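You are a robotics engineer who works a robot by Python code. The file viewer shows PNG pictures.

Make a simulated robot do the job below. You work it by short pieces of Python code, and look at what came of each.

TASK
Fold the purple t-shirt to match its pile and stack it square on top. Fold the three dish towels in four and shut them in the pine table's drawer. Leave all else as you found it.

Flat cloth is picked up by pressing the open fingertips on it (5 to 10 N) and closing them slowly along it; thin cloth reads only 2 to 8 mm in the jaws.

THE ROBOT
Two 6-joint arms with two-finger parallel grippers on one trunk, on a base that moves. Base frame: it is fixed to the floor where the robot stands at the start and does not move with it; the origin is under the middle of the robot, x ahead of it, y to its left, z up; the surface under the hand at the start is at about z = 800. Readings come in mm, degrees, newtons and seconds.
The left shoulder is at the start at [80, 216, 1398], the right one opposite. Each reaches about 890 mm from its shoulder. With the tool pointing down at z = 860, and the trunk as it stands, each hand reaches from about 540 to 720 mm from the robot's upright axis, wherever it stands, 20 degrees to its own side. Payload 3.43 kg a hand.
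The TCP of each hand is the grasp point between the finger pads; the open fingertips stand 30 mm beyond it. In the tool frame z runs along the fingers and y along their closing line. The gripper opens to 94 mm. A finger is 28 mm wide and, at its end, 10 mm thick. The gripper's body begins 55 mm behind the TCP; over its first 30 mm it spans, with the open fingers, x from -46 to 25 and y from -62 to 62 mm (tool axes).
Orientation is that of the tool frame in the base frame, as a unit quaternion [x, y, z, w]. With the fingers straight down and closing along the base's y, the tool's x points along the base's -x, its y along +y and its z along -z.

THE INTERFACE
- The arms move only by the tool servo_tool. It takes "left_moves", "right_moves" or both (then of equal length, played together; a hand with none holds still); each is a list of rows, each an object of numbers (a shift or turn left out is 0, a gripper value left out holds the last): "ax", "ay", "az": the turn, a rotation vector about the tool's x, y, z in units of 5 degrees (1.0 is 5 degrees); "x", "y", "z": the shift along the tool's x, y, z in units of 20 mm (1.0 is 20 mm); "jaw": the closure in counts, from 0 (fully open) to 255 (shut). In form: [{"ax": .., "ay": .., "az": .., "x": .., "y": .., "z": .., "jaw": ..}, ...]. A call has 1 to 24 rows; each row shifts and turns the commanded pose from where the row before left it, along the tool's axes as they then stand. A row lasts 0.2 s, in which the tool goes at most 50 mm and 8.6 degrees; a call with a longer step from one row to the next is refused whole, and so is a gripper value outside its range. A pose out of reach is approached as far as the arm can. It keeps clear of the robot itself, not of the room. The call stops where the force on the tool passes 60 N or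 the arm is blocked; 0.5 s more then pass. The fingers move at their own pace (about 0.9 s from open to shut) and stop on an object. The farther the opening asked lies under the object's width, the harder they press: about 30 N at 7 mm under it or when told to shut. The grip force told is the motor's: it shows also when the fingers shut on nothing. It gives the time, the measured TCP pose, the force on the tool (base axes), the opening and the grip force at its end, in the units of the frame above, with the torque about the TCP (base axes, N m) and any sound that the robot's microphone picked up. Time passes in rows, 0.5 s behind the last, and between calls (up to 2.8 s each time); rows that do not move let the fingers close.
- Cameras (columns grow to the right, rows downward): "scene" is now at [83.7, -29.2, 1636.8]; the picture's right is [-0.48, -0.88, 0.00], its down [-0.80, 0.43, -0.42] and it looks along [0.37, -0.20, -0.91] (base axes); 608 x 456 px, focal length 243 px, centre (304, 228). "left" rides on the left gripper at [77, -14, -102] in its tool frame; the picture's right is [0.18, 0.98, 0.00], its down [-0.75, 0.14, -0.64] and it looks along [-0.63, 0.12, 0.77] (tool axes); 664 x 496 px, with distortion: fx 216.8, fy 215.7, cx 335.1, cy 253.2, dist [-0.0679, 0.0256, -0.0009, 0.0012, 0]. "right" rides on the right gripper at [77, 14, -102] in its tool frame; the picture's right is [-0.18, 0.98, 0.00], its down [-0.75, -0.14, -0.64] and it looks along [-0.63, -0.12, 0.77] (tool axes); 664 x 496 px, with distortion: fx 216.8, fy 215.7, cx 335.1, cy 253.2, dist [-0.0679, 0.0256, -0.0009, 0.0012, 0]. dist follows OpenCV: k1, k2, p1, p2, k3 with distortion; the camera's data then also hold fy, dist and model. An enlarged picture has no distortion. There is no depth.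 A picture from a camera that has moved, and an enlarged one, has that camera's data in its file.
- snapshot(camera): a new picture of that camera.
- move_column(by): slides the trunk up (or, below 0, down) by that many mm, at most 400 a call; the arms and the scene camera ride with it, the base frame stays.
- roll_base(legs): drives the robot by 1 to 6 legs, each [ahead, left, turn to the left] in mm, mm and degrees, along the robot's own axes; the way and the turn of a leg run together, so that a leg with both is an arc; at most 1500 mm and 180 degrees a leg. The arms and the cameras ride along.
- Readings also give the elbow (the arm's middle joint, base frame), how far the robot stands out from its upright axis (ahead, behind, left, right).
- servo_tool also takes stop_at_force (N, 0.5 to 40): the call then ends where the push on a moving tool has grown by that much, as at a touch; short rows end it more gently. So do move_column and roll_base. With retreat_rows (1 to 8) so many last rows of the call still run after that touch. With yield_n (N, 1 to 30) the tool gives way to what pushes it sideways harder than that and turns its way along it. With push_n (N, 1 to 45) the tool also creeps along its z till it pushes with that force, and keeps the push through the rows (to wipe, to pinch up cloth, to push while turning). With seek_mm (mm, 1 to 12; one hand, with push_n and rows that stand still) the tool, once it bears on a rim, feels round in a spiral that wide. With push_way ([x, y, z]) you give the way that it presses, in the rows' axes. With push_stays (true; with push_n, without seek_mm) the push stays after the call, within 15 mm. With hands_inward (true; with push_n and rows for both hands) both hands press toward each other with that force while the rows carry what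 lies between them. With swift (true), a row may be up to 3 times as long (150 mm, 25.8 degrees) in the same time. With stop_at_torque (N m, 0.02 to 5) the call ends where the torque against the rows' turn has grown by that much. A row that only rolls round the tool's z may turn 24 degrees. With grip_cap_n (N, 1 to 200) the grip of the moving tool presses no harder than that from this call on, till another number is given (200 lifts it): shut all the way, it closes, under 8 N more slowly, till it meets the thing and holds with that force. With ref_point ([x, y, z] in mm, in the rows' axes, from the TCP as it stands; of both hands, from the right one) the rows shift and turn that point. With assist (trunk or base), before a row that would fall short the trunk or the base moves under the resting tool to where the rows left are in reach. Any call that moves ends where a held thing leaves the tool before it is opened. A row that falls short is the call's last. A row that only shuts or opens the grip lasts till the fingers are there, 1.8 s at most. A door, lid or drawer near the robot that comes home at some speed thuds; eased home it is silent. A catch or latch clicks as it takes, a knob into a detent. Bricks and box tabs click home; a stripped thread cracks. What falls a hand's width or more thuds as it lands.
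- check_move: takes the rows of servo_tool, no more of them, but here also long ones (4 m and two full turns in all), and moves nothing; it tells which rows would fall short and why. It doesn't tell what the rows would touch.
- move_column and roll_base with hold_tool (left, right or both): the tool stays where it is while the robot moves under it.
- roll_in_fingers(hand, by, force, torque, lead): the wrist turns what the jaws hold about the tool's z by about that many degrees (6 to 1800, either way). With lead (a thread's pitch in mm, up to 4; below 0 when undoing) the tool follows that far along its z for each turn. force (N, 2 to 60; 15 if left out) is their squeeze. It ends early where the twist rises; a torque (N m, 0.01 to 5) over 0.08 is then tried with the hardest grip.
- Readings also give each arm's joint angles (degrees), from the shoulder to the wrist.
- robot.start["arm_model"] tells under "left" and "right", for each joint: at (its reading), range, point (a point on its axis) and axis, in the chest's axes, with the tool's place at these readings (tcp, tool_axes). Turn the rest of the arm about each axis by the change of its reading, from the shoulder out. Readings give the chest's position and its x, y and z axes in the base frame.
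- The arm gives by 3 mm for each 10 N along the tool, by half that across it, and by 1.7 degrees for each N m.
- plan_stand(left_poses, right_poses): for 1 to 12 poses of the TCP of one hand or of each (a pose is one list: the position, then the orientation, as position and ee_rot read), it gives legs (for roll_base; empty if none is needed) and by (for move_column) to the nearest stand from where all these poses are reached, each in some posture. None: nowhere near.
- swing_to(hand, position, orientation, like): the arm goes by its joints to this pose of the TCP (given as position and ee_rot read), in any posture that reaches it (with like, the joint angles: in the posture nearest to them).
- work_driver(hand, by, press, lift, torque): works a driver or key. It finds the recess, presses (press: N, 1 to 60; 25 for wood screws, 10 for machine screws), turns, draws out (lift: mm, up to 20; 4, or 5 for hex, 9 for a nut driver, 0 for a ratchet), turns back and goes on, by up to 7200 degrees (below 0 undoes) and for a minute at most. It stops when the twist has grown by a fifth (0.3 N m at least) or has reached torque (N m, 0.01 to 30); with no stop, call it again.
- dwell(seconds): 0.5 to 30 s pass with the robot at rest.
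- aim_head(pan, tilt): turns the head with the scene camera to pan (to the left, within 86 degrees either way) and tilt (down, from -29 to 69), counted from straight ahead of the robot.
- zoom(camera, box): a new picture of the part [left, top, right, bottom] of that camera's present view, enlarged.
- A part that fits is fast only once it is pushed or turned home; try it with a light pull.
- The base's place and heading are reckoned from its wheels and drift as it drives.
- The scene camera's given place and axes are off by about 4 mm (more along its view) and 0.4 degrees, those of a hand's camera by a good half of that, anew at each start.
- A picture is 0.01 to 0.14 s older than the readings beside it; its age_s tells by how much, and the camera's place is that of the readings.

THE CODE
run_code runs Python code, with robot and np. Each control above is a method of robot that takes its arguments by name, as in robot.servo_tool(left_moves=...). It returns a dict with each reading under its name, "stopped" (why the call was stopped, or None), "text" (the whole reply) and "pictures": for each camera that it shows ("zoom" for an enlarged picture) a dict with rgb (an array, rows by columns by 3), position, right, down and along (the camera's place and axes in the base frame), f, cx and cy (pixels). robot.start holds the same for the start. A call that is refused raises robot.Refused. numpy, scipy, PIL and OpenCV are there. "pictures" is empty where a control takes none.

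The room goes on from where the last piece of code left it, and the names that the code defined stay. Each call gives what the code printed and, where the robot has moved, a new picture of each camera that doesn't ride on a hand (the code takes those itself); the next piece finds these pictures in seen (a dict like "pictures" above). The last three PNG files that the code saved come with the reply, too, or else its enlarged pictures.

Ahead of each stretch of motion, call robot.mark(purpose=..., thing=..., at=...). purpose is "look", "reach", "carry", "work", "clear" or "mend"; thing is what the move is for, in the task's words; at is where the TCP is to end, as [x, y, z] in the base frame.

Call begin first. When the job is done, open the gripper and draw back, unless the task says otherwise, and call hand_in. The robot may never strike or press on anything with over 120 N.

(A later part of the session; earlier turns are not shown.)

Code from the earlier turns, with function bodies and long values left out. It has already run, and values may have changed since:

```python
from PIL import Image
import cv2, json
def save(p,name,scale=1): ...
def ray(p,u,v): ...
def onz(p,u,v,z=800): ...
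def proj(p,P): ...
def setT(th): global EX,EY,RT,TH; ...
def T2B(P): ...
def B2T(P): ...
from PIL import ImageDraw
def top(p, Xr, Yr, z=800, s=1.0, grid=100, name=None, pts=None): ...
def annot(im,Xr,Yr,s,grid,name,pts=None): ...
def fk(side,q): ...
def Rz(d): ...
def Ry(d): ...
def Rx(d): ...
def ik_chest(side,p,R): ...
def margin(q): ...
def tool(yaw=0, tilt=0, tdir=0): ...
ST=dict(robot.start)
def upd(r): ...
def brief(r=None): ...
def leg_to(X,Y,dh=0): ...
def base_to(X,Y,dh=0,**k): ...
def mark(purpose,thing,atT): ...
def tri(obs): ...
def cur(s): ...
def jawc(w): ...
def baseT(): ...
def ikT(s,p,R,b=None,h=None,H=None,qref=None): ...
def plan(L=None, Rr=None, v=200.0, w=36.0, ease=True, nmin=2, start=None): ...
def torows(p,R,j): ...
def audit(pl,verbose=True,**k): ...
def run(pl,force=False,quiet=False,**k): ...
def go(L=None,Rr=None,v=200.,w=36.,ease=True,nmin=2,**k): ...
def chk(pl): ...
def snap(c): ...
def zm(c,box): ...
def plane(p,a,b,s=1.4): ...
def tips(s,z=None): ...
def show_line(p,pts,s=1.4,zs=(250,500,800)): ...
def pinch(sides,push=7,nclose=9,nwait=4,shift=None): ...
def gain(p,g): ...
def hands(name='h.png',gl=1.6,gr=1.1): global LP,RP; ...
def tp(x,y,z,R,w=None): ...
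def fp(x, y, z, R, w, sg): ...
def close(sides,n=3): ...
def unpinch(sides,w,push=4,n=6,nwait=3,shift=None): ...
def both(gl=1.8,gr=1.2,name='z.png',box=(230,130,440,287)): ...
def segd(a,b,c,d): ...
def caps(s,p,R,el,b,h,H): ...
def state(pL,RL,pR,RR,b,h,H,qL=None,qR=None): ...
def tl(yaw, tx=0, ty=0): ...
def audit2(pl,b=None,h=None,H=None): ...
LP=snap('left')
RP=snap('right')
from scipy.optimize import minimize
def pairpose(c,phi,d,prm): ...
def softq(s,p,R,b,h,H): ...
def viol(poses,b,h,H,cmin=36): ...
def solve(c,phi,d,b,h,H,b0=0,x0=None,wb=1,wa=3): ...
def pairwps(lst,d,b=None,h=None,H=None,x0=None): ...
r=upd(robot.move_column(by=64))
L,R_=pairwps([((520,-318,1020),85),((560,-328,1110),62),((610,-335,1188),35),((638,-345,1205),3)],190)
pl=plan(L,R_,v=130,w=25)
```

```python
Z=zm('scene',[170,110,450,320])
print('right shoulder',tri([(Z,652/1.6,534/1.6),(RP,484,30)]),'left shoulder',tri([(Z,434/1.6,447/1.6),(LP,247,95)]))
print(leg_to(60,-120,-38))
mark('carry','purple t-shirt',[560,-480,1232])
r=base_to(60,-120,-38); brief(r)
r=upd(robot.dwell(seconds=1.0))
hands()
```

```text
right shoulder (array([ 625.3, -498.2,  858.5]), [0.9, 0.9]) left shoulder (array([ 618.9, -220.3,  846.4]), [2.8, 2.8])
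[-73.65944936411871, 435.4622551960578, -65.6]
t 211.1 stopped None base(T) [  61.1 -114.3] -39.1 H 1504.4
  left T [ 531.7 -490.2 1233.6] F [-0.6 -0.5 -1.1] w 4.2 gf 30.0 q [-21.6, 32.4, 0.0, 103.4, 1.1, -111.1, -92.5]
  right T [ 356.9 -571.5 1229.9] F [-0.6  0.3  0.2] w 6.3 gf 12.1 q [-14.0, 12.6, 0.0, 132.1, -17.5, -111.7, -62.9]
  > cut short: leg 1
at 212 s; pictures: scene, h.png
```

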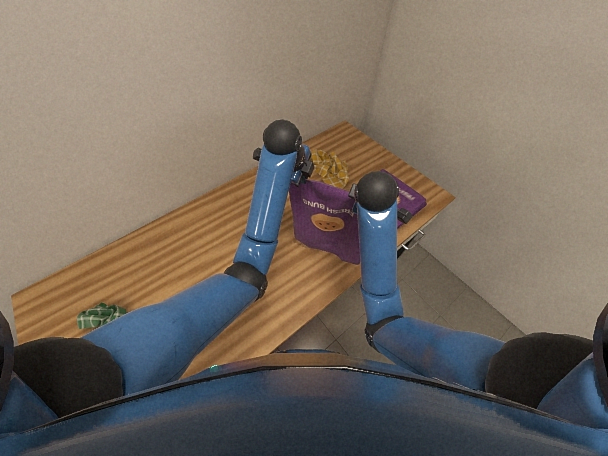

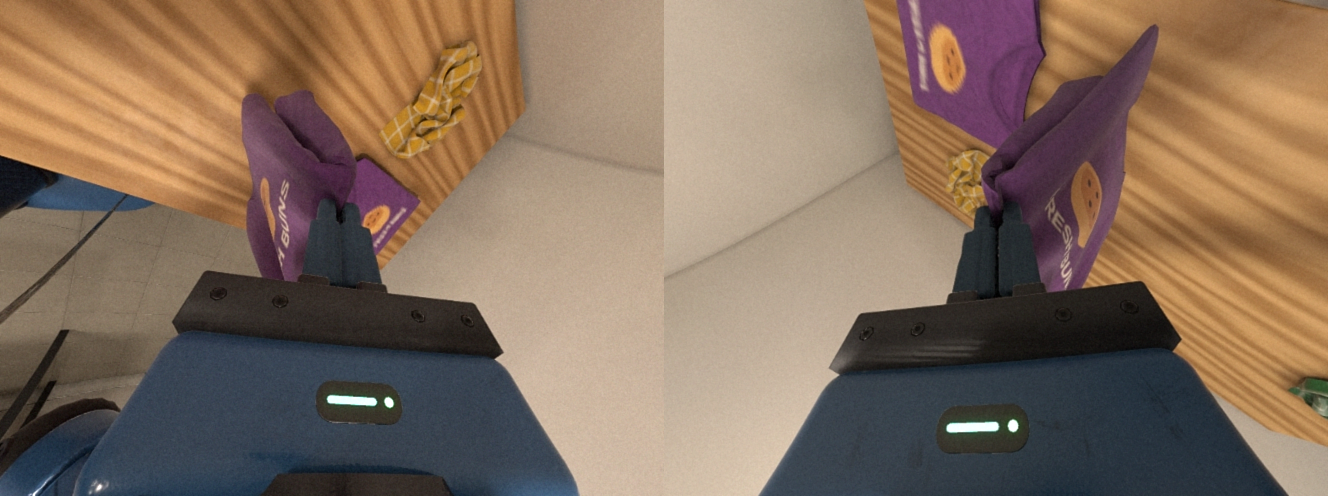

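```python
print(ST['text'])
def tipT(s):
    p,R=cur(s); return p+30*R[:,2]
def vplane(p,A,B,name=None,mar=120,zr=(780,1260),s=1.5,off=0):
    u=(B-A)*[1,1,0]; d=np.linalg.norm(u); u/=d; n=np.array([-u[1],u[0],0])
    U=np.arange(-mar,d+mar,1/s); Zs=np.arange(zr[1],zr[0],-1/s); UU,ZZ=np.meshgrid(U,Zs)
    P=(A*[1,1,0]+off*n)+UU[...,None]*u+ZZ[...,None]*np.array([0,0,1.]); uv=proj(p,T2B(P)).astype(np.float32)
    im=cv2.remap(np.ascontiguousarray(p['rgb']),uv[...,0],uv[...,1],cv2.INTER_CUBIC)
    I=Image.fromarray(im); dr=ImageDraw.Draw(I,'RGBA')
    for z in range(int(np.ceil(zr[0]/50)*50),int(zr[1]),50): dr.line([(0,(zr[1]-z)*s),(I.width,(zr[1]-z)*s)],fill=(0,255,255,80)); dr.text((2,(zr[1]-z)*s),str(z),fill=(255,255,0))
    for x in range(-int(mar//50)*50,int(d+mar),50): dr.line([((x+mar)*s,0),((x+mar)*s,I.height)],fill=(0,255,255,80)); dr.text(((x+mar)*s+2,2),str(x),fill=(255,255,0))
    if name: I.save(name)
    return np.array(I)
A,B=tipT('left'),tipT('right'); print(A,B)
Z=gain(zm('scene',[260,160,410,272]),1.4); save(Z,'s.png',1.6)
vplane(Z,A,B,'v.png',off=-10)
ZR=gain(zm('right',[300,0,560,300]),1.3); ZL=gain(zm('left',[180,50,400,300]),1.8)
Image.fromarray(np.hstack([ZL['rgb'],ZR['rgb']])).save('z.png')
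```

```text
time: 212.2
left_position: [278.6, -667.7, 1233.5]
left_ee_rot: [0.977, 0.012, 0.005, 0.214]
left_ft_force: [-0.6, 0.4, -1.2]
left_mean force: [-0.44, 0.42, -1.25]
left_torque: [0.08, 0.1, 0.17]
left_grip_width: 4.2
left_finger_force: 29.8
left_joint angles: [-21.6, 32.4, 0.0, 103.4, 1.1, -111.1, -92.5]
left_elbow: [256.0, -334.0, 1218.0]
right_position: [85.9, -668.8, 1229.7]
right_ee_rot: [-0.013, 0.952, -0.3, 0.055]
right_ft_force: [-1.3, 0.8, 0.0]
right_mean force: [-1.23, 0.77, 0.19]
right_torque: [0.06, -0.12, 0.11]
right_grip_width: 6.3
right_finger_force: 12.9
right_joint angles: [-14.0, 12.6, 0.0, 132.1, -17.5, -111.7, -62.9]
right_elbow: [-75.0, -388.0, 1159.0]
trunk travel left (down, up): [-836.0, 4.0]
robot x, y, heading: [8.0, -129.4, -63.7]
stands out: [630.0, 380.0, 340.0, 380.0]
chest position: [9.2, -133.4, 1504.4]
chest axes: [[0.4403, -0.8979, -0.0004], [0.8979, 0.4403, 0.0001], [0.0001, -0.0004, 1.0]]
head pan, tilt: [-0.1, 58.0]
[ 536.88828943 -502.33223334 1206.24790254] [ 366.70183756 -586.48215604 1205.28430332]
at 212 s; pictures: s.png, v.png, z.png
```

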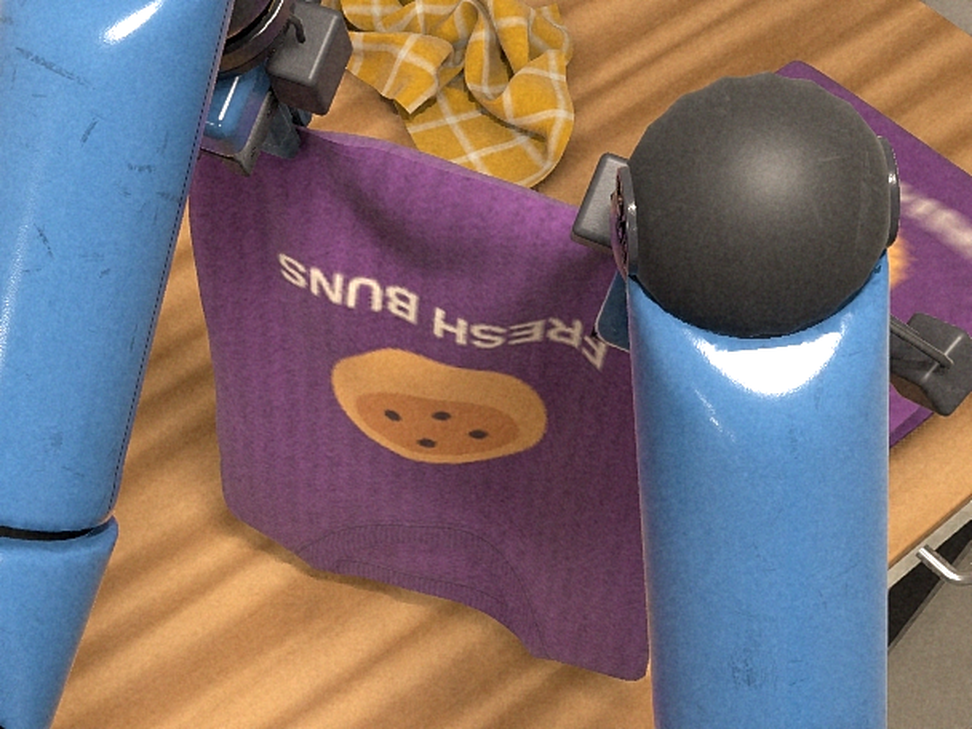

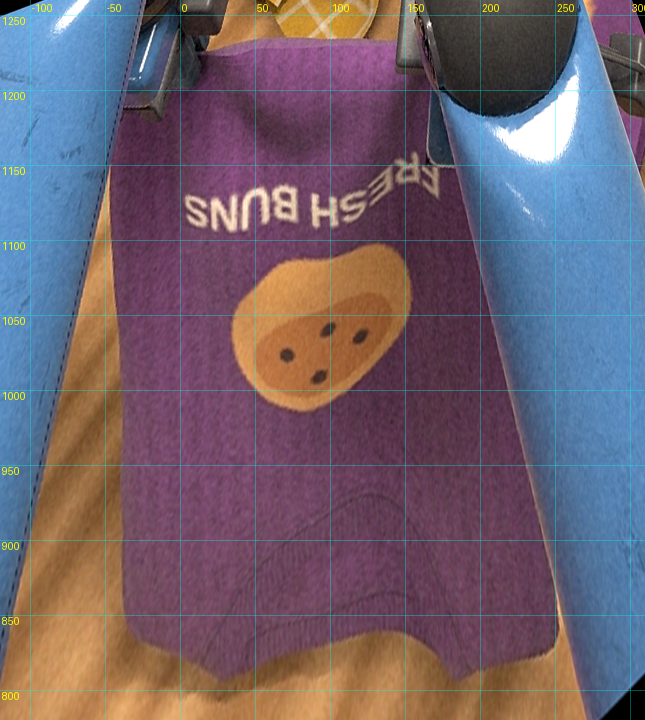

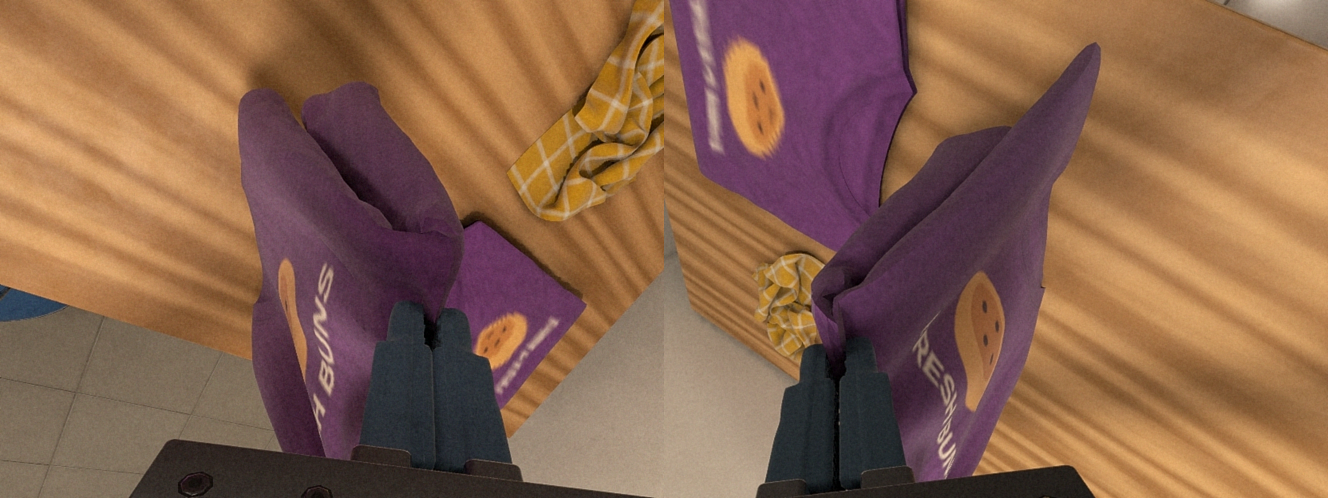

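```python
L,R_=pairwps([((464,-570,1202),-75,20),((474,-598,1182),-84,20),((478,-630,1138),-88,20)],190)
pl=plan(L,R_,v=100,w=20); audit(pl); audit2(pl); chk(pl)
```

```text
(464, -570, 1202) -75 [18. -2. 38.  3.] 0.0
   (474, -598, 1182) -84 [20.  0. 36.  4.] 0.0
   (478, -630, 1138) -88 [20. -0. 28.  2.] 0.0
 audit left rows 10 margin (np.float64(4.4), 1, array([ -21.,   34.,    0.,  100.,    2., -111.,  -94.])) elbow z 1221 jump 7 end q [ -21.   54.    0.   50.    9.  -86. -117.]
 audit right rows 10 margin (np.float64(3.4), 8, array([ -15.,   19.,    0.,  114.,  -28., -112.,  -43.])) elbow z 1160 jump 4 end q [ -13.   20.    0.  108.  -25. -111.  -41.]
 clearance [104, 104, 104, 102, 93, 84, 77, 72, 71, 71, 72]
every row is in reach
at 212 s; pictures: scene
```

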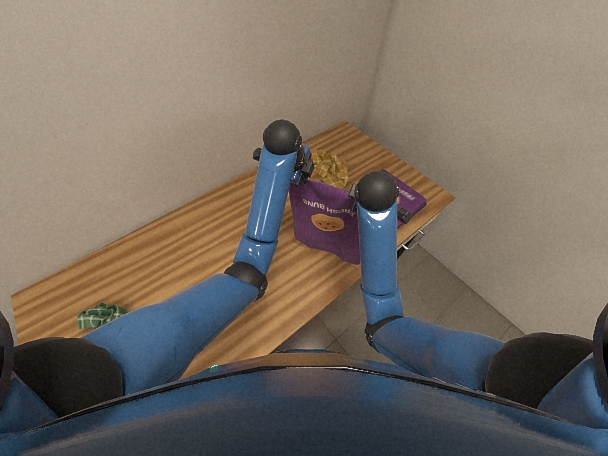

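```python
mark('carry','purple t-shirt',L[-1][0]); run(pl)
hands()
save(gain(zm('scene',[260,150,440,285]),1.4),'s.png',1.6)
```

```text
t 215.0 stopped None base(T) [  61.1 -114.3] -39.1 H 1504.4
  left T [ 573.3 -615.8 1166.7] F [ 1.4 -0.8  0. ] w 4.2 gf 30.4 q [-21.0, 52.4, 0.0, 52.6, 9.7, -87.1, -116.7]
  right T [ 381.9 -618.8 1164.8] F [ 3.1  0.4 -0.2] w 6.3 gf 12.4 q [-12.9, 19.7, 0.0, 109.2, -25.0, -111.4, -41.1]
  > left joints allow a turn about the tool's z of: [50.0, -280.0]
  > right joints allow a turn about the tool's z of: [210.0, -130.0]
  err left [0.6 0.5 0.6] 0.3
  err right [0.1 0.6 0.2] 0.2
at 216 s; pictures: scene, h.png, s.png
```

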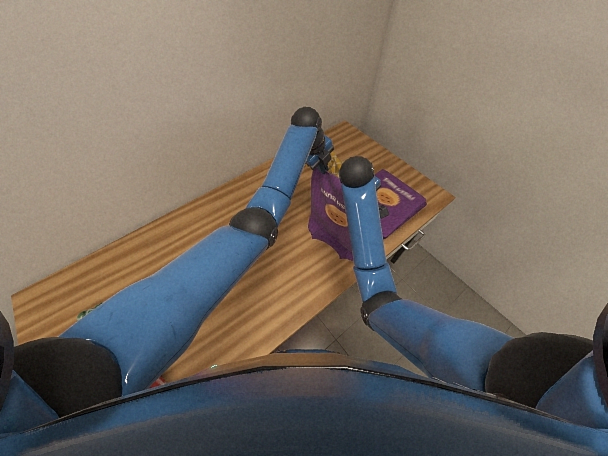

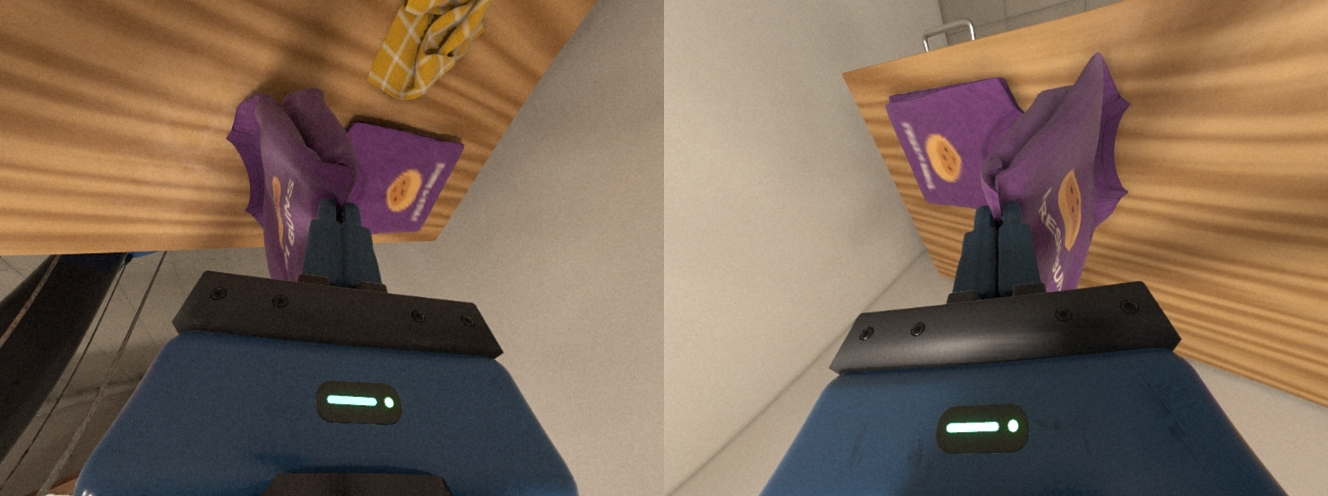

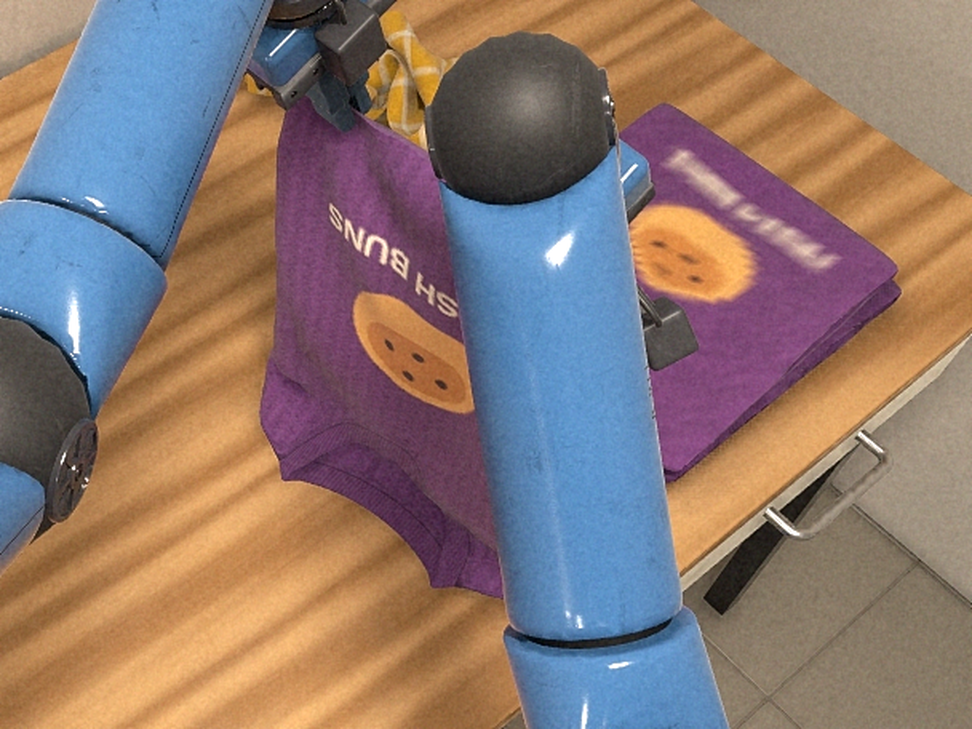

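```python
Z=zm('scene',[260,150,440,285])
print('collar far',tri([(Z,281/1.6,480/1.6),(LP,227,138),(RP,464,192)]),'collar near',tri([(Z,431/1.6,587/1.6),(LP,247,210),(RP,466,104)]))
print('pile far fold',tri([(Z,665/1.6,103/1.6),(LP,464,144)]),'pile near fold',tri([(Z,896/1.6,266/1.6),(RP,224,102)]),'table corner',tri([(LP,436,241),(RP,179,74)]))
top(gain(RP,1.2),(250,700),(-1280,-450),z=829,s=1.2,grid=50,name='r.png')
top(gain(Z,1.2),(250,700),(-1280,-450),z=829,s=1.2,grid=50,name='s.png');
```

```text
collar far (array([ 530.1, -547.4,  804.2]), [1.5, 2.7, 1.8]) collar near (array([ 381.8, -576. ,  803.4]), [1.2, 4.0, 3.8])
pile far fold (array([  598.5, -1085.4,   837.4]), [3.8, 3.8]) pile near fold (array([  332.9, -1096.8,   826.2]), [9.4, 9.4]) table corner (array([  253.7, -1250.3,   799. ]), [3.2, 3.2])
at 216 s; pictures: r.png, s.png
```

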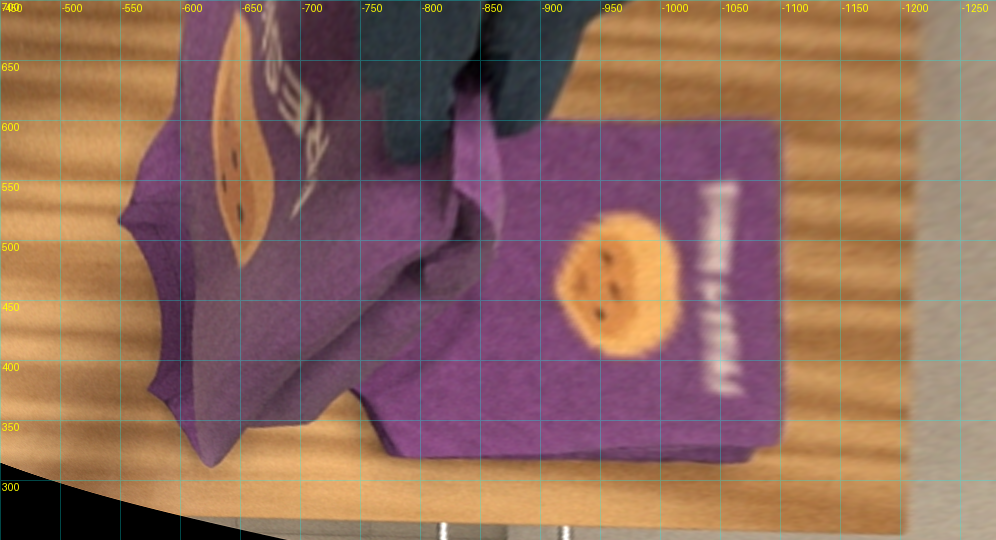

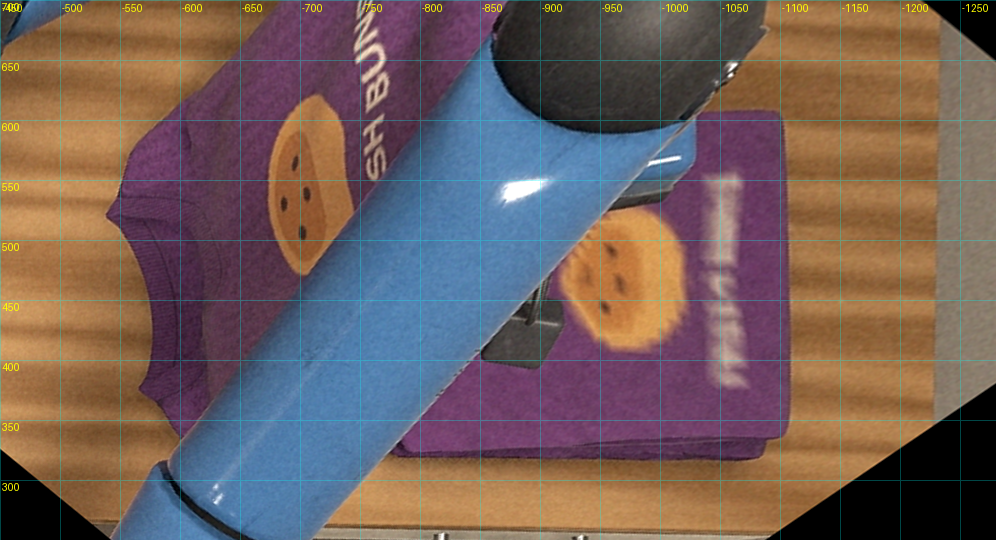

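```python
def solve2(c,phi,d,stands,b0=0,x0=(20,0,20,0),wa=3):
    f=lambda x: ((x[0]-b0)**2+(x[2]-b0)**2)+wa*(x[1]**2+x[3]**2)+1500*sum(viol(pairpose(c,phi,d,x),b,h,H) for b,h,H in stands)
    best=None
    for s in (x0,(10,0,0,10),(30,5,-10,15)):
        s=np.array(s,float); r=minimize(f,s,method='Nelder-Mead',options=dict(maxfev=300,xatol=.5,fatol=5,initial_simplex=np.vstack([s,s+8*np.eye(4)])))
        if best is None or r.fun<best.fun: best=r
    return best.x.round(),[round(viol(pairpose(c,phi,d,best.x),b,h,H),1) for b,h,H in stands]
for c in [(463,-870,1040),(463,-860,1060),(463,-880,1020)]:
    dy=-200
    for B1 in [((45,-740),-30),((45,-800),-28)]:
        st=[((46,-114+dy),-39,1504),((46,(-114+dy+B1[0][1])/2),(-39+B1[1])/2,1504),(B1[0],B1[1],1504)]
        print(c,B1,solve2(c,-89,190,st))
for B1 in [((45,-740),-30),((45,-800),-28),((45,-850),-28)]:
    for H in (1504,1450):
        print(B1,H,[solve(c,-89,190,B1[0],B1[1],H,b0=b0)[0].round() for c,b0 in [((463,-950,955),0),((463,-1045,852),-30),((463,-1090,852),-30)]])
```

```text
(463, -870, 1040) ((45, -740), -30) (array([31.,  6., -1., 10.]), [np.float64(0.0), np.float64(0.0), np.float64(0.0)])
(463, -870, 1040) ((45, -800), -28) (array([31.,  6., -1., 10.]), [np.float64(0.0), np.float64(0.0), np.float64(0.0)])
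(463, -860, 1060) ((45, -740), -30) (array([25.,  5., -2., 14.]), [np.float64(0.0), np.float64(0.0), np.float64(0.0)])
(463, -860, 1060) ((45, -800), -28) (array([25.,  5., -3., 14.]), [np.float64(0.0), np.float64(0.0), np.float64(0.0)])
(463, -880, 1020) ((45, -740), -30) (array([39.,  8., -1.,  6.]), [np.float64(0.0), np.float64(0.0), np.float64(0.0)])
(463, -880, 1020) ((45, -800), -28) (array([37., 10., -1.,  6.]), [np.float64(0.0), np.float64(0.0), np.float64(0.0)])
((45, -740), -30) 1504 [array([ 0.,  0., -0., -0.]), array([  5.,   7., -31.,   0.]), array([ 16.,  10., -30.,   0.])]
((45, -740), -30) 1450 [array([-0., -0., -0.,  4.]), array([ -5.,   4., -30.,  -0.]), array([  5.,   6., -29.,   0.])]
((45, -800), -28) 1504 [array([ 0., -0., -0.,  0.]), array([ -6.,   5., -30.,  -0.]), array([  3.,   7., -28.,   1.])]
((45, -800), -28) 1450 [array([ 2.,  0., -3.,  4.]), array([-16.,   4., -27.,  -1.]), array([ -6.,   4., -31.,   1.])]
((45, -850), -28) 1504 [array([ 1., -0., -2.,  1.]), array([-16.,   4., -25.,  -0.]), array([ -7.,   5., -30.,   0.])]
((45, -850), -28) 1450 [array([ 4., -1., -1.,  3.]), array([-24.,   1., -29.,  -0.]), array([-16.,   3., -30.,   0.])]
at 216 s; pictures: none, as the robot has not moved
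```

```python
mark('carry','purple t-shirt',[558,-840,1085])
r=base_to(46,-300,-39); brief(r)
l,r_=pairpose((463,-852,1055),-89,190,[26,5,-2,13])
pl=plan([l],[r_],v=100,w=20); audit(pl); audit2(pl); chk(pl)
hands()
```

```text
t 218.0 stopped None base(T) [  49.9 -304.9] -39.2 H 1504.4
  left T [ 559.1 -807.7 1163.3] F [ 1.4 -0.8 -0.5] w 4.2 gf 30.7 q [-21.2, 52.4, 0.0, 52.5, 9.3, -87.1, -116.5]
  right T [ 368.  -811.1 1161.9] F [1.5 0.3 0.1] w 6.3 gf 11.6 q [-12.9, 19.7, 0.0, 109.2, -25.0, -111.4, -41.1]
 audit left rows 9 margin (np.float64(12.6), 9, array([ -24.,   54.,    0.,   33.,    8.,  -61., -118.])) elbow z 1314 jump 4 end q [ -24.   54.    0.   33.    8.  -61. -118.]
 audit right rows 9 margin (np.float64(4.3), 0, array([ -12.,   20.,    0.,  109.,  -24., -111.,  -41.])) elbow z 1176 jump 5 end q [   6.   23.    0.   91.   11. -106.  -42.]
 clearance [73, 79, 90, 101, 103, 105, 107, 108, 109, 110]
every row is in reach
at 219 s; pictures: scene, h.png
```

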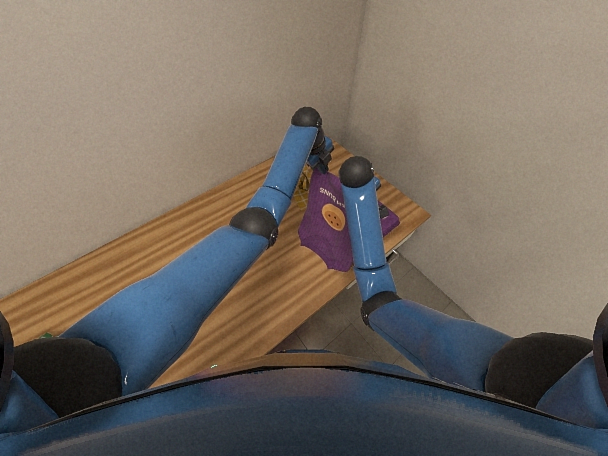

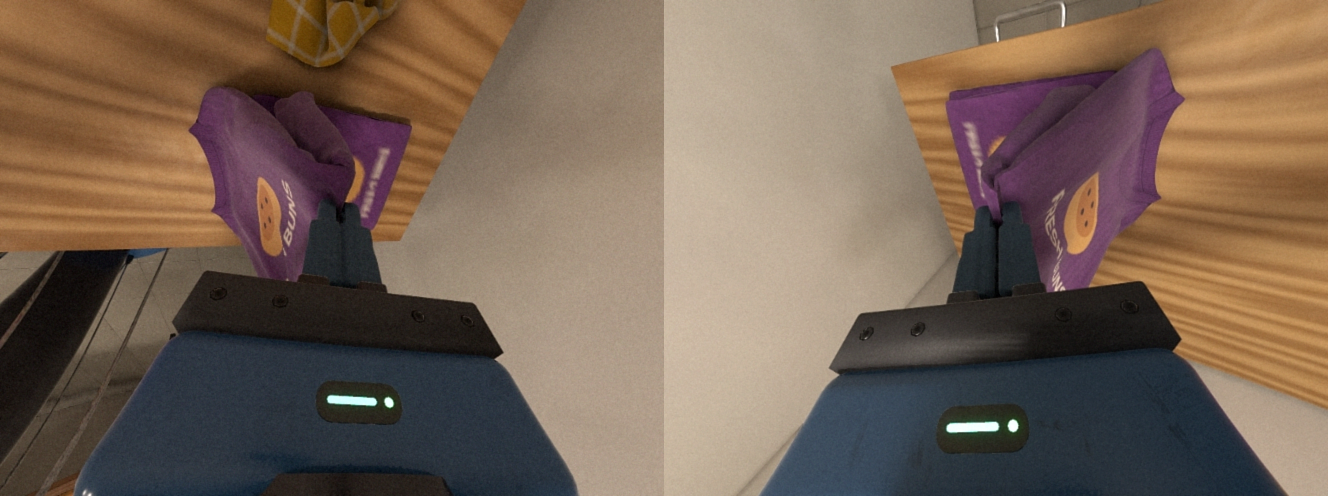

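```python
ZL=gain(zm('left',[170,50,430,245]),1.8); ZR=gain(zm('right',[270,30,530,225]),1.3)
Image.fromarray(np.hstack([ZL['rgb'],ZR['rgb']])).save('z.png')
b0_,h0_=baseT()
for c in [(463,-865,1095),(463,-875,1085)]:
    B1=((45,-880),-28)
    st=[(b0_,h0_,1504),((47,-500),-35,1504),((47,-700),-31,1504),(B1[0],B1[1],1504)]
    print(c,solve2(c,-89,190,st))
for B1 in [((45,-860),-28),((45,-900),-26)]:
    for H in (1504,1450):
        print(B1,H,[solve(c,-89,190,B1[0],B1[1],H,b0=b0)[0].round() for c,b0 in [((463,-960,995),0),((463,-1050,905),-10),((463,-1108,850),-35)]])
```

```text
(463, -865, 1095) (array([ 27.,  10., -13.,  24.]), [np.float64(0.0), np.float64(0.0), np.float64(0.0), np.float64(0.0)])
(463, -875, 1085) (array([ 28.,   7., -11.,  22.]), [np.float64(0.0), np.float64(0.0), np.float64(0.0), np.float64(0.0)])
((45, -860), -28) 1504 [array([ 2., -0., -2.,  1.]), array([-10.,  -0., -10.,  -0.]), array([ -5.,   6., -34.,   0.])]
((45, -860), -28) 1450 [array([ 9.,  5., -9.,  9.]), array([-10.,  -0., -10.,  -0.]), array([-15.,   4., -35.,   0.])]
((45, -900), -26) 1504 [array([ 5., -2., -6.,  1.]), array([-10.,  -0., -10.,   0.]), array([-11.,   5., -35.,  -0.])]
((45, -900), -26) 1450 [array([ 11.,   5., -10.,   7.]), array([-10.,  -0., -10.,   0.]), array([-20.,   3., -35.,  -0.])]
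at 222 s; pictures: z.png
```

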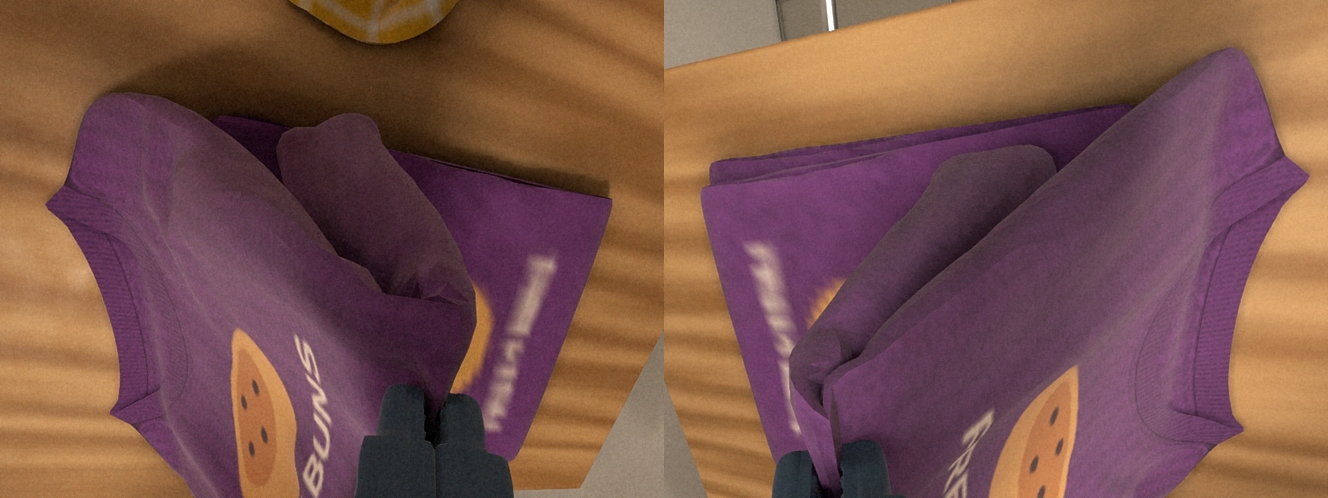

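```python
x,v=solve2((463,-868,1092),-89,190,[(b0_,h0_,1504),((35,-500),-35,1504),((30,-700),-31,1504),((25,-880),-28,1504)]); print(x,v)
l,r_=pairpose((463,-868,1092),-89,190,x)
pl=plan([l],[r_],v=100,w=20); audit(pl); audit2(pl); chk(pl)
mark('carry','purple t-shirt',l[0]); run(pl)
r=base_to(25,-880,-28,hold_tool='both'); brief(r)
hands()
```

```text
[ 25.   9. -16.  24.] [np.float64(0.0), np.float64(0.0), np.float64(0.0), np.float64(0.0)]
 audit left rows 14 margin (np.float64(13.9), 14, array([ -26.,   57.,    0.,   34.,    2.,  -64., -115.])) elbow z 1320 jump 2 end q [ -26.   57.    0.   34.    2.  -64. -115.]
 audit right rows 14 margin (np.float64(3.3), 6, array([   0.,   22.,    0.,  104.,    1., -112.,  -41.])) elbow z 1176 jump 5 end q [  15.   28.    0.   86.   31. -110.  -43.]
 clearance [73, 79, 90, 101, 105, 107, 109, 111, 113, 115, 117, 119, 122, 124, 125]
every row is in reach
t 225.1 stopped None base(T) [  49.9 -304.9] -39.2 H 1504.4
  left T [ 553.  -848.6 1121.7] F [ 0.5  0.1 -1.2] w 4.2 gf 30.2 q [-25.4, 54.7, 0.0, 38.3, 2.3, -66.4, -114.9]
  right T [ 355.8 -872.9 1121.2] F [-2.1 -1.2 -0.3] w 5.9 gf 11.2 q [14.5, 27.8, 0.0, 87.2, 31.0, -110.8, -42.5]
  > left joints allow a turn about the tool's z of: [50.0, -280.0]
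  > right joints allow a turn about the tool's z of: [210.0, -130.0]
  err left [-0.3  5.2  2.9] 0.1
  err right [-0.3  5.   2.9] 0.2
t 235.8 stopped None base(T) [  13.8 -804.1] -29.5 H 1504.4
  left T [ 548.  -853.4 1121.6] F [ 0.7 -0.9 -1. ] w 4.2 gf 30.3 q [10.6, 4.4, 0.0, 122.0, 21.4, -107.4, -150.3]
  right T [ 350.9 -877.6 1121.4] F [-0.6 -1.9 -0.7] w 5.9 gf 10.9 q [-48.2, -1.2, 0.0, 127.9, 7.6, -98.6, 20.8]
  > cut short: leg 1
at 236 s; pictures: scene, h.png
```

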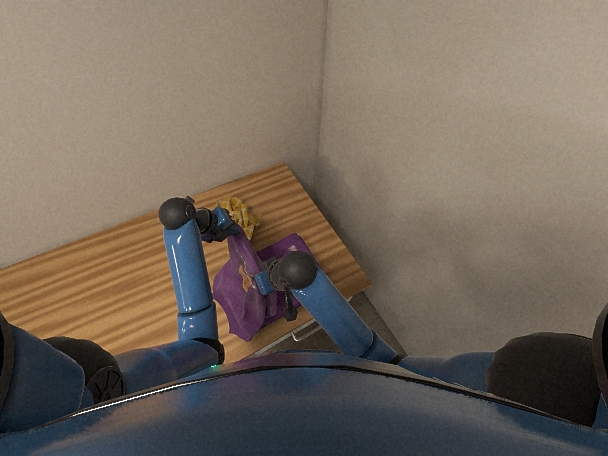

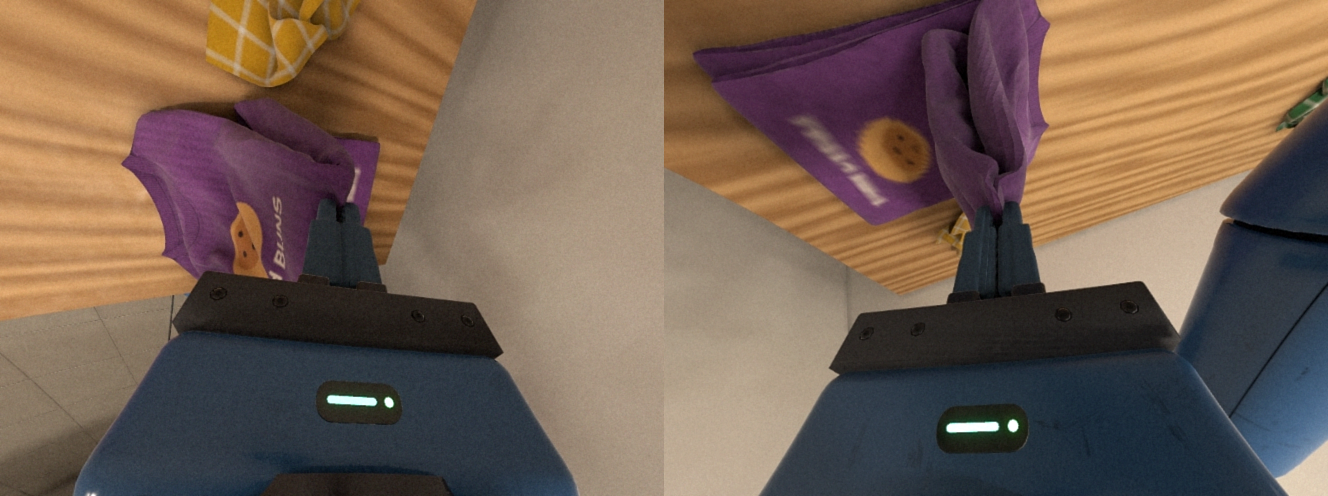

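```python
print(ST['text'])
Z=zm('scene',[195,200,375,345]); top(gain(Z,1.3),(230,700),(-1280,-600),z=829,s=1.4,grid=50,name='s.png')
top(gain(RP,1.2),(230,700),(-1280,-600),z=829,s=1.4,grid=50,name='r.png')
top(gain(LP,1.7),(230,700),(-1280,-600),z=815,s=1.4,grid=50,name='l.png');
```

```text
time: 235.8
left_position: [143.0, -1004.1, 1121.6]
left_ee_rot: [0.952, -0.2, 0.032, 0.229]
left_ft_force: [0.3, -1.1, -1.0]
left_torque: [0.26, 0.24, 0.0]
left_grip_width: 4.2
left_finger_force: 30.3
left_joint angles: [10.6, 4.4, 0.0, 122.0, 21.4, -107.4, -150.3]
left_elbow: [-52.0, -720.0, 1146.0]
right_position: [-46.3, -944.0, 1121.4]
right_ee_rot: [0.199, 0.948, 0.092, 0.231]
right_ft_force: [-1.4, -1.5, -0.7]
right_torque: [0.04, -0.23, 0.11]
right_grip_width: 5.9
right_finger_force: 10.9
right_joint angles: [-48.2, -1.2, 0.0, 127.9, 7.6, -98.6, 20.8]
right_elbow: [-419.0, -932.0, 1141.0]
trunk travel left (down, up): [-836.0, 4.0]
robot x, y, heading: [-322.2, -736.8, -54.1]
stands out: [530.0, 380.0, 370.0, 380.0]
chest position: [-320.4, -738.1, 1504.4]
chest axes: [[0.5864, -0.81, -0.0002], [0.81, 0.5864, 0.0003], [-0.0002, -0.0003, 1.0]]
head pan, tilt: [-0.1, 58.0]
cut short: leg 1
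at 236 s; pictures: s.png, r.png, l.png
```

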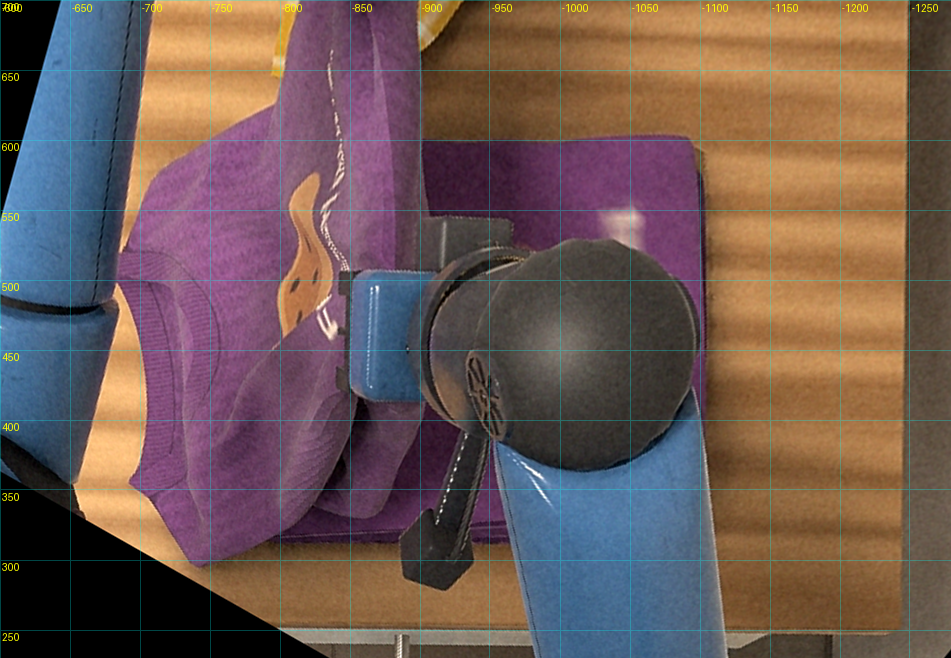

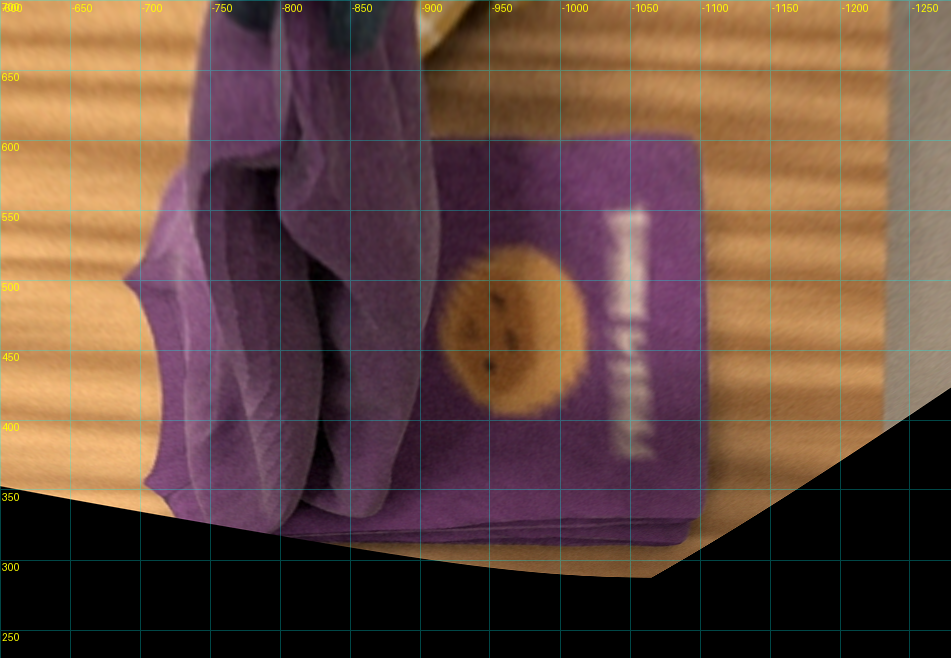

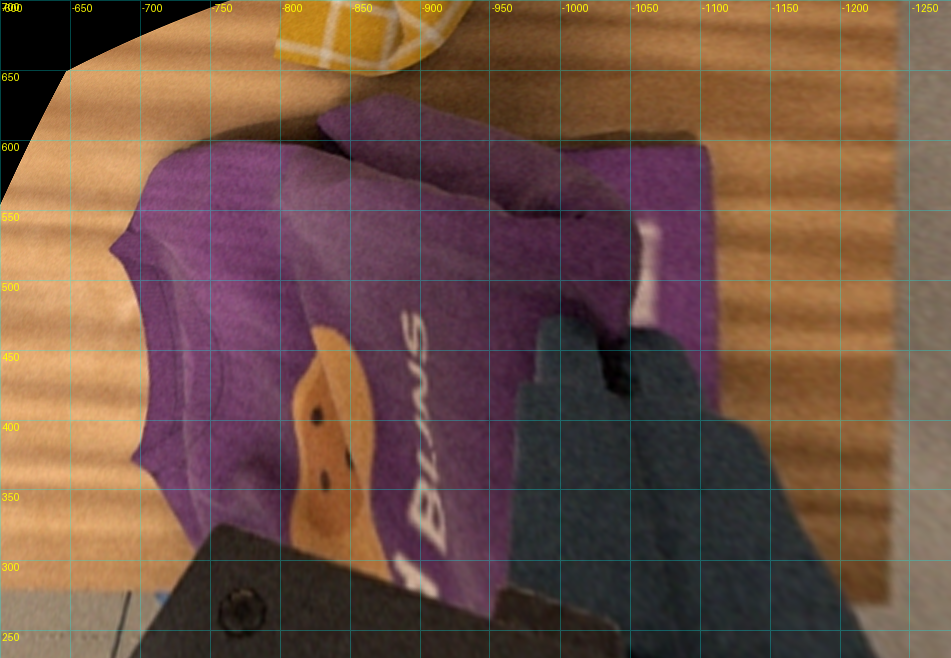

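```python
L,R_=pairwps([((463,-945,1042),-89,0),((466,-1018,975),-88.5,0),((467,-1070,910),-88,-5)],192)
pl=plan(L,R_,v=110,w=20); audit(pl); audit2(pl); chk(pl)
```

```text
(463, -945, 1042) -89 [ 5.  2. -3.  9.] 0.0
   (466, -1018, 975) -88.5 [ 0. -0. -0.  0.] 0.0
   (467, -1070, 910) -88 [-5.  0. -5.  0.] 0.0
 audit left rows 15 margin (np.float64(4.1), 5, array([  -5.,   16.,    0.,  103.,    5., -111., -143.])) elbow z 1146 jump 12 end q [ -20.   43.    0.   31.   -3.  -78. -128.]
 audit right rows 15 margin (np.float64(4.0), 6, array([ -41.,    5.,    0.,  115.,    2., -111.,   11.])) elbow z 1142 jump 3 end q [-21.   7.   0.  89.   5. -97. -10.]
 clearance [74, 70, 62, 55, 49, 44, 42, 47, 53, 55, 51, 50, 53, 57, 63, 66]
every row is in reach
at 236 s; pictures: scene
```

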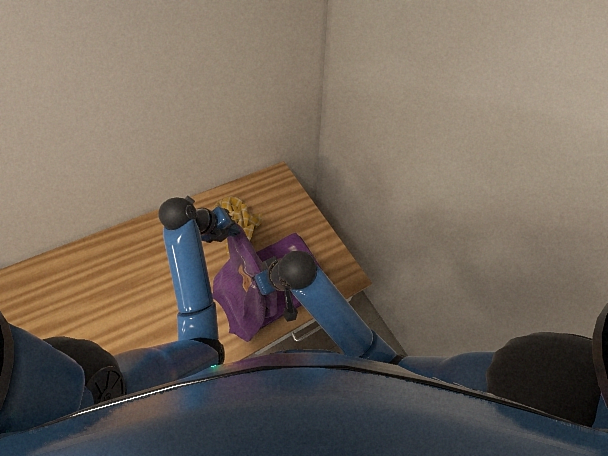

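```python
mark('carry','purple t-shirt',L[-1][0]); run(pl)
hands()
Z=zm('scene',[195,200,375,345]); save(gain(Z,1.4),'z.png',1.5); top(gain(Z,1.3),(230,700),(-1280,-600),z=842,s=1.4,grid=50,name='s.png');
```

```text
t 239.4 stopped None base(T) [  13.8 -804.1] -29.5 H 1504.4
  left T [  563.4 -1069.2   940. ] F [ 0.2  0.7 -1.3] w 4.2 gf 30.3 q [-19.7, 41.8, 0.0, 34.0, -3.1, -79.0, -128.3]
  right T [  371.4 -1075.4   940.4] F [ 1.6  0.3 -1. ] w 5.9 gf 11.5 q [-20.5, 6.4, 0.0, 89.6, 4.9, -96.8, -10.7]
  > left joints allow a turn about the tool's z of: [40.0, -300.0]
  > right joints allow a turn about the tool's z of: [180.0, -160.0]
  err left [ 0.4 -0.   0.1] 0.4
  err right [0.2 0.5 0.5] 0.3
at 240 s; pictures: scene, h.png, z.png, s.png
```

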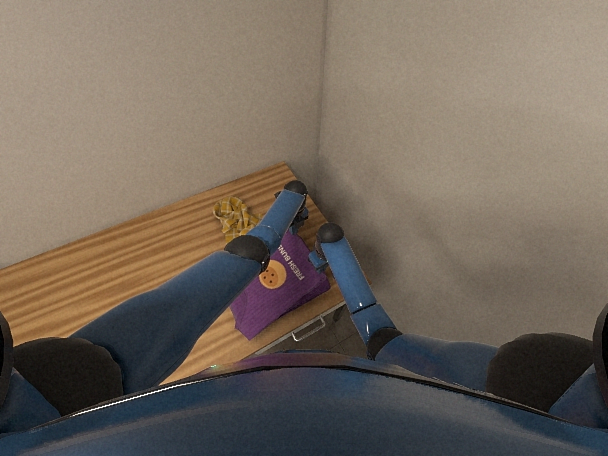

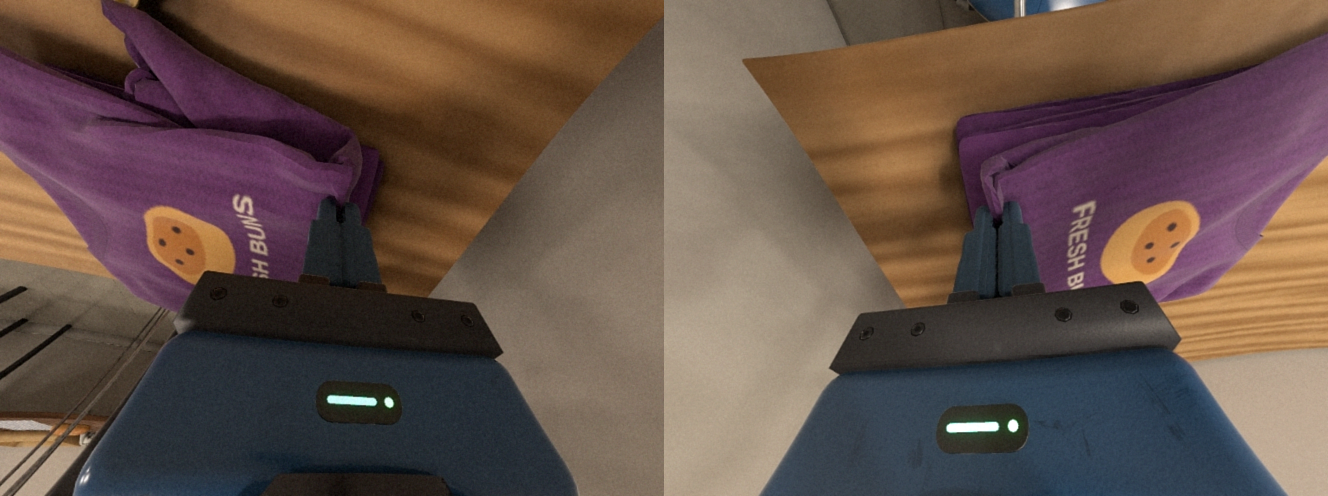

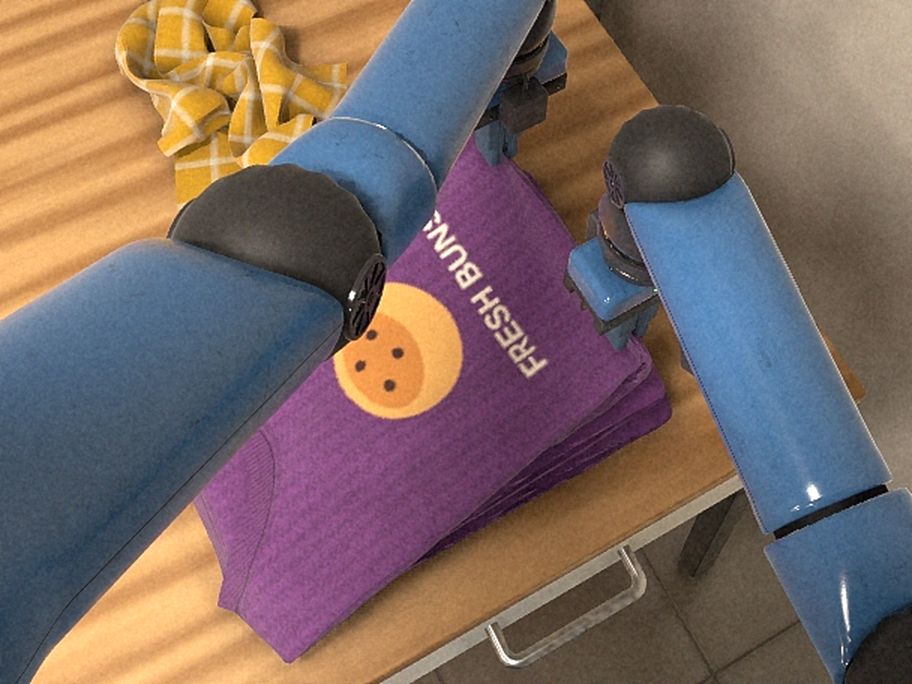

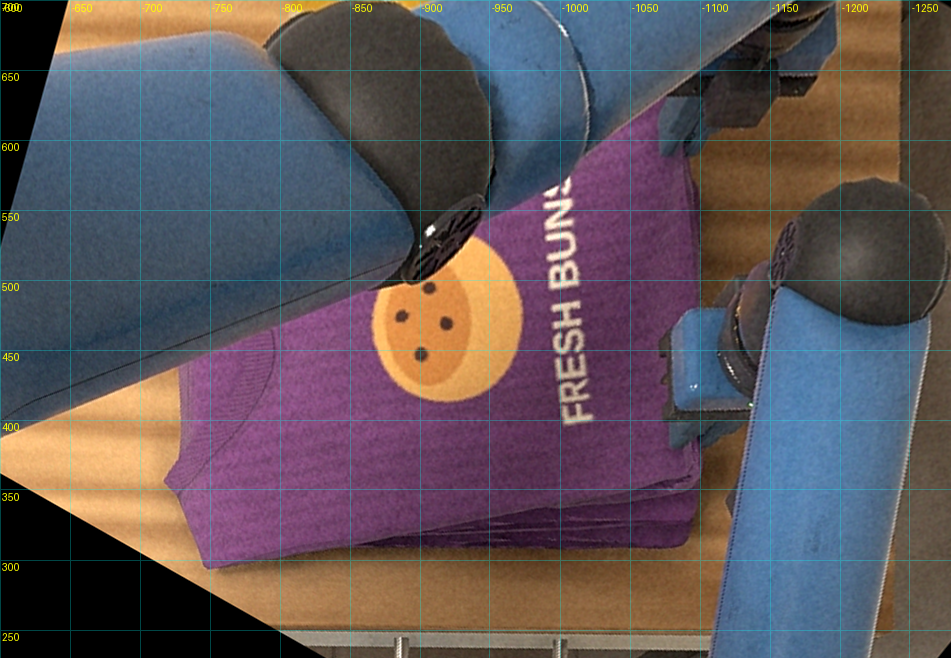

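```python
ZL=gain(zm('left',[0,0,400,300]),2.0); save(ZL,'l.png',1.6)
top(ZL,(450,750),(-1150,-700),z=830,s=2,grid=50,name='t.png')
ZR=gain(zm('right',[280,0,664,288]),1.4); save(ZR,'r.png',1.5)
```

```text
at 240 s; pictures: l.png, t.png, r.png
```

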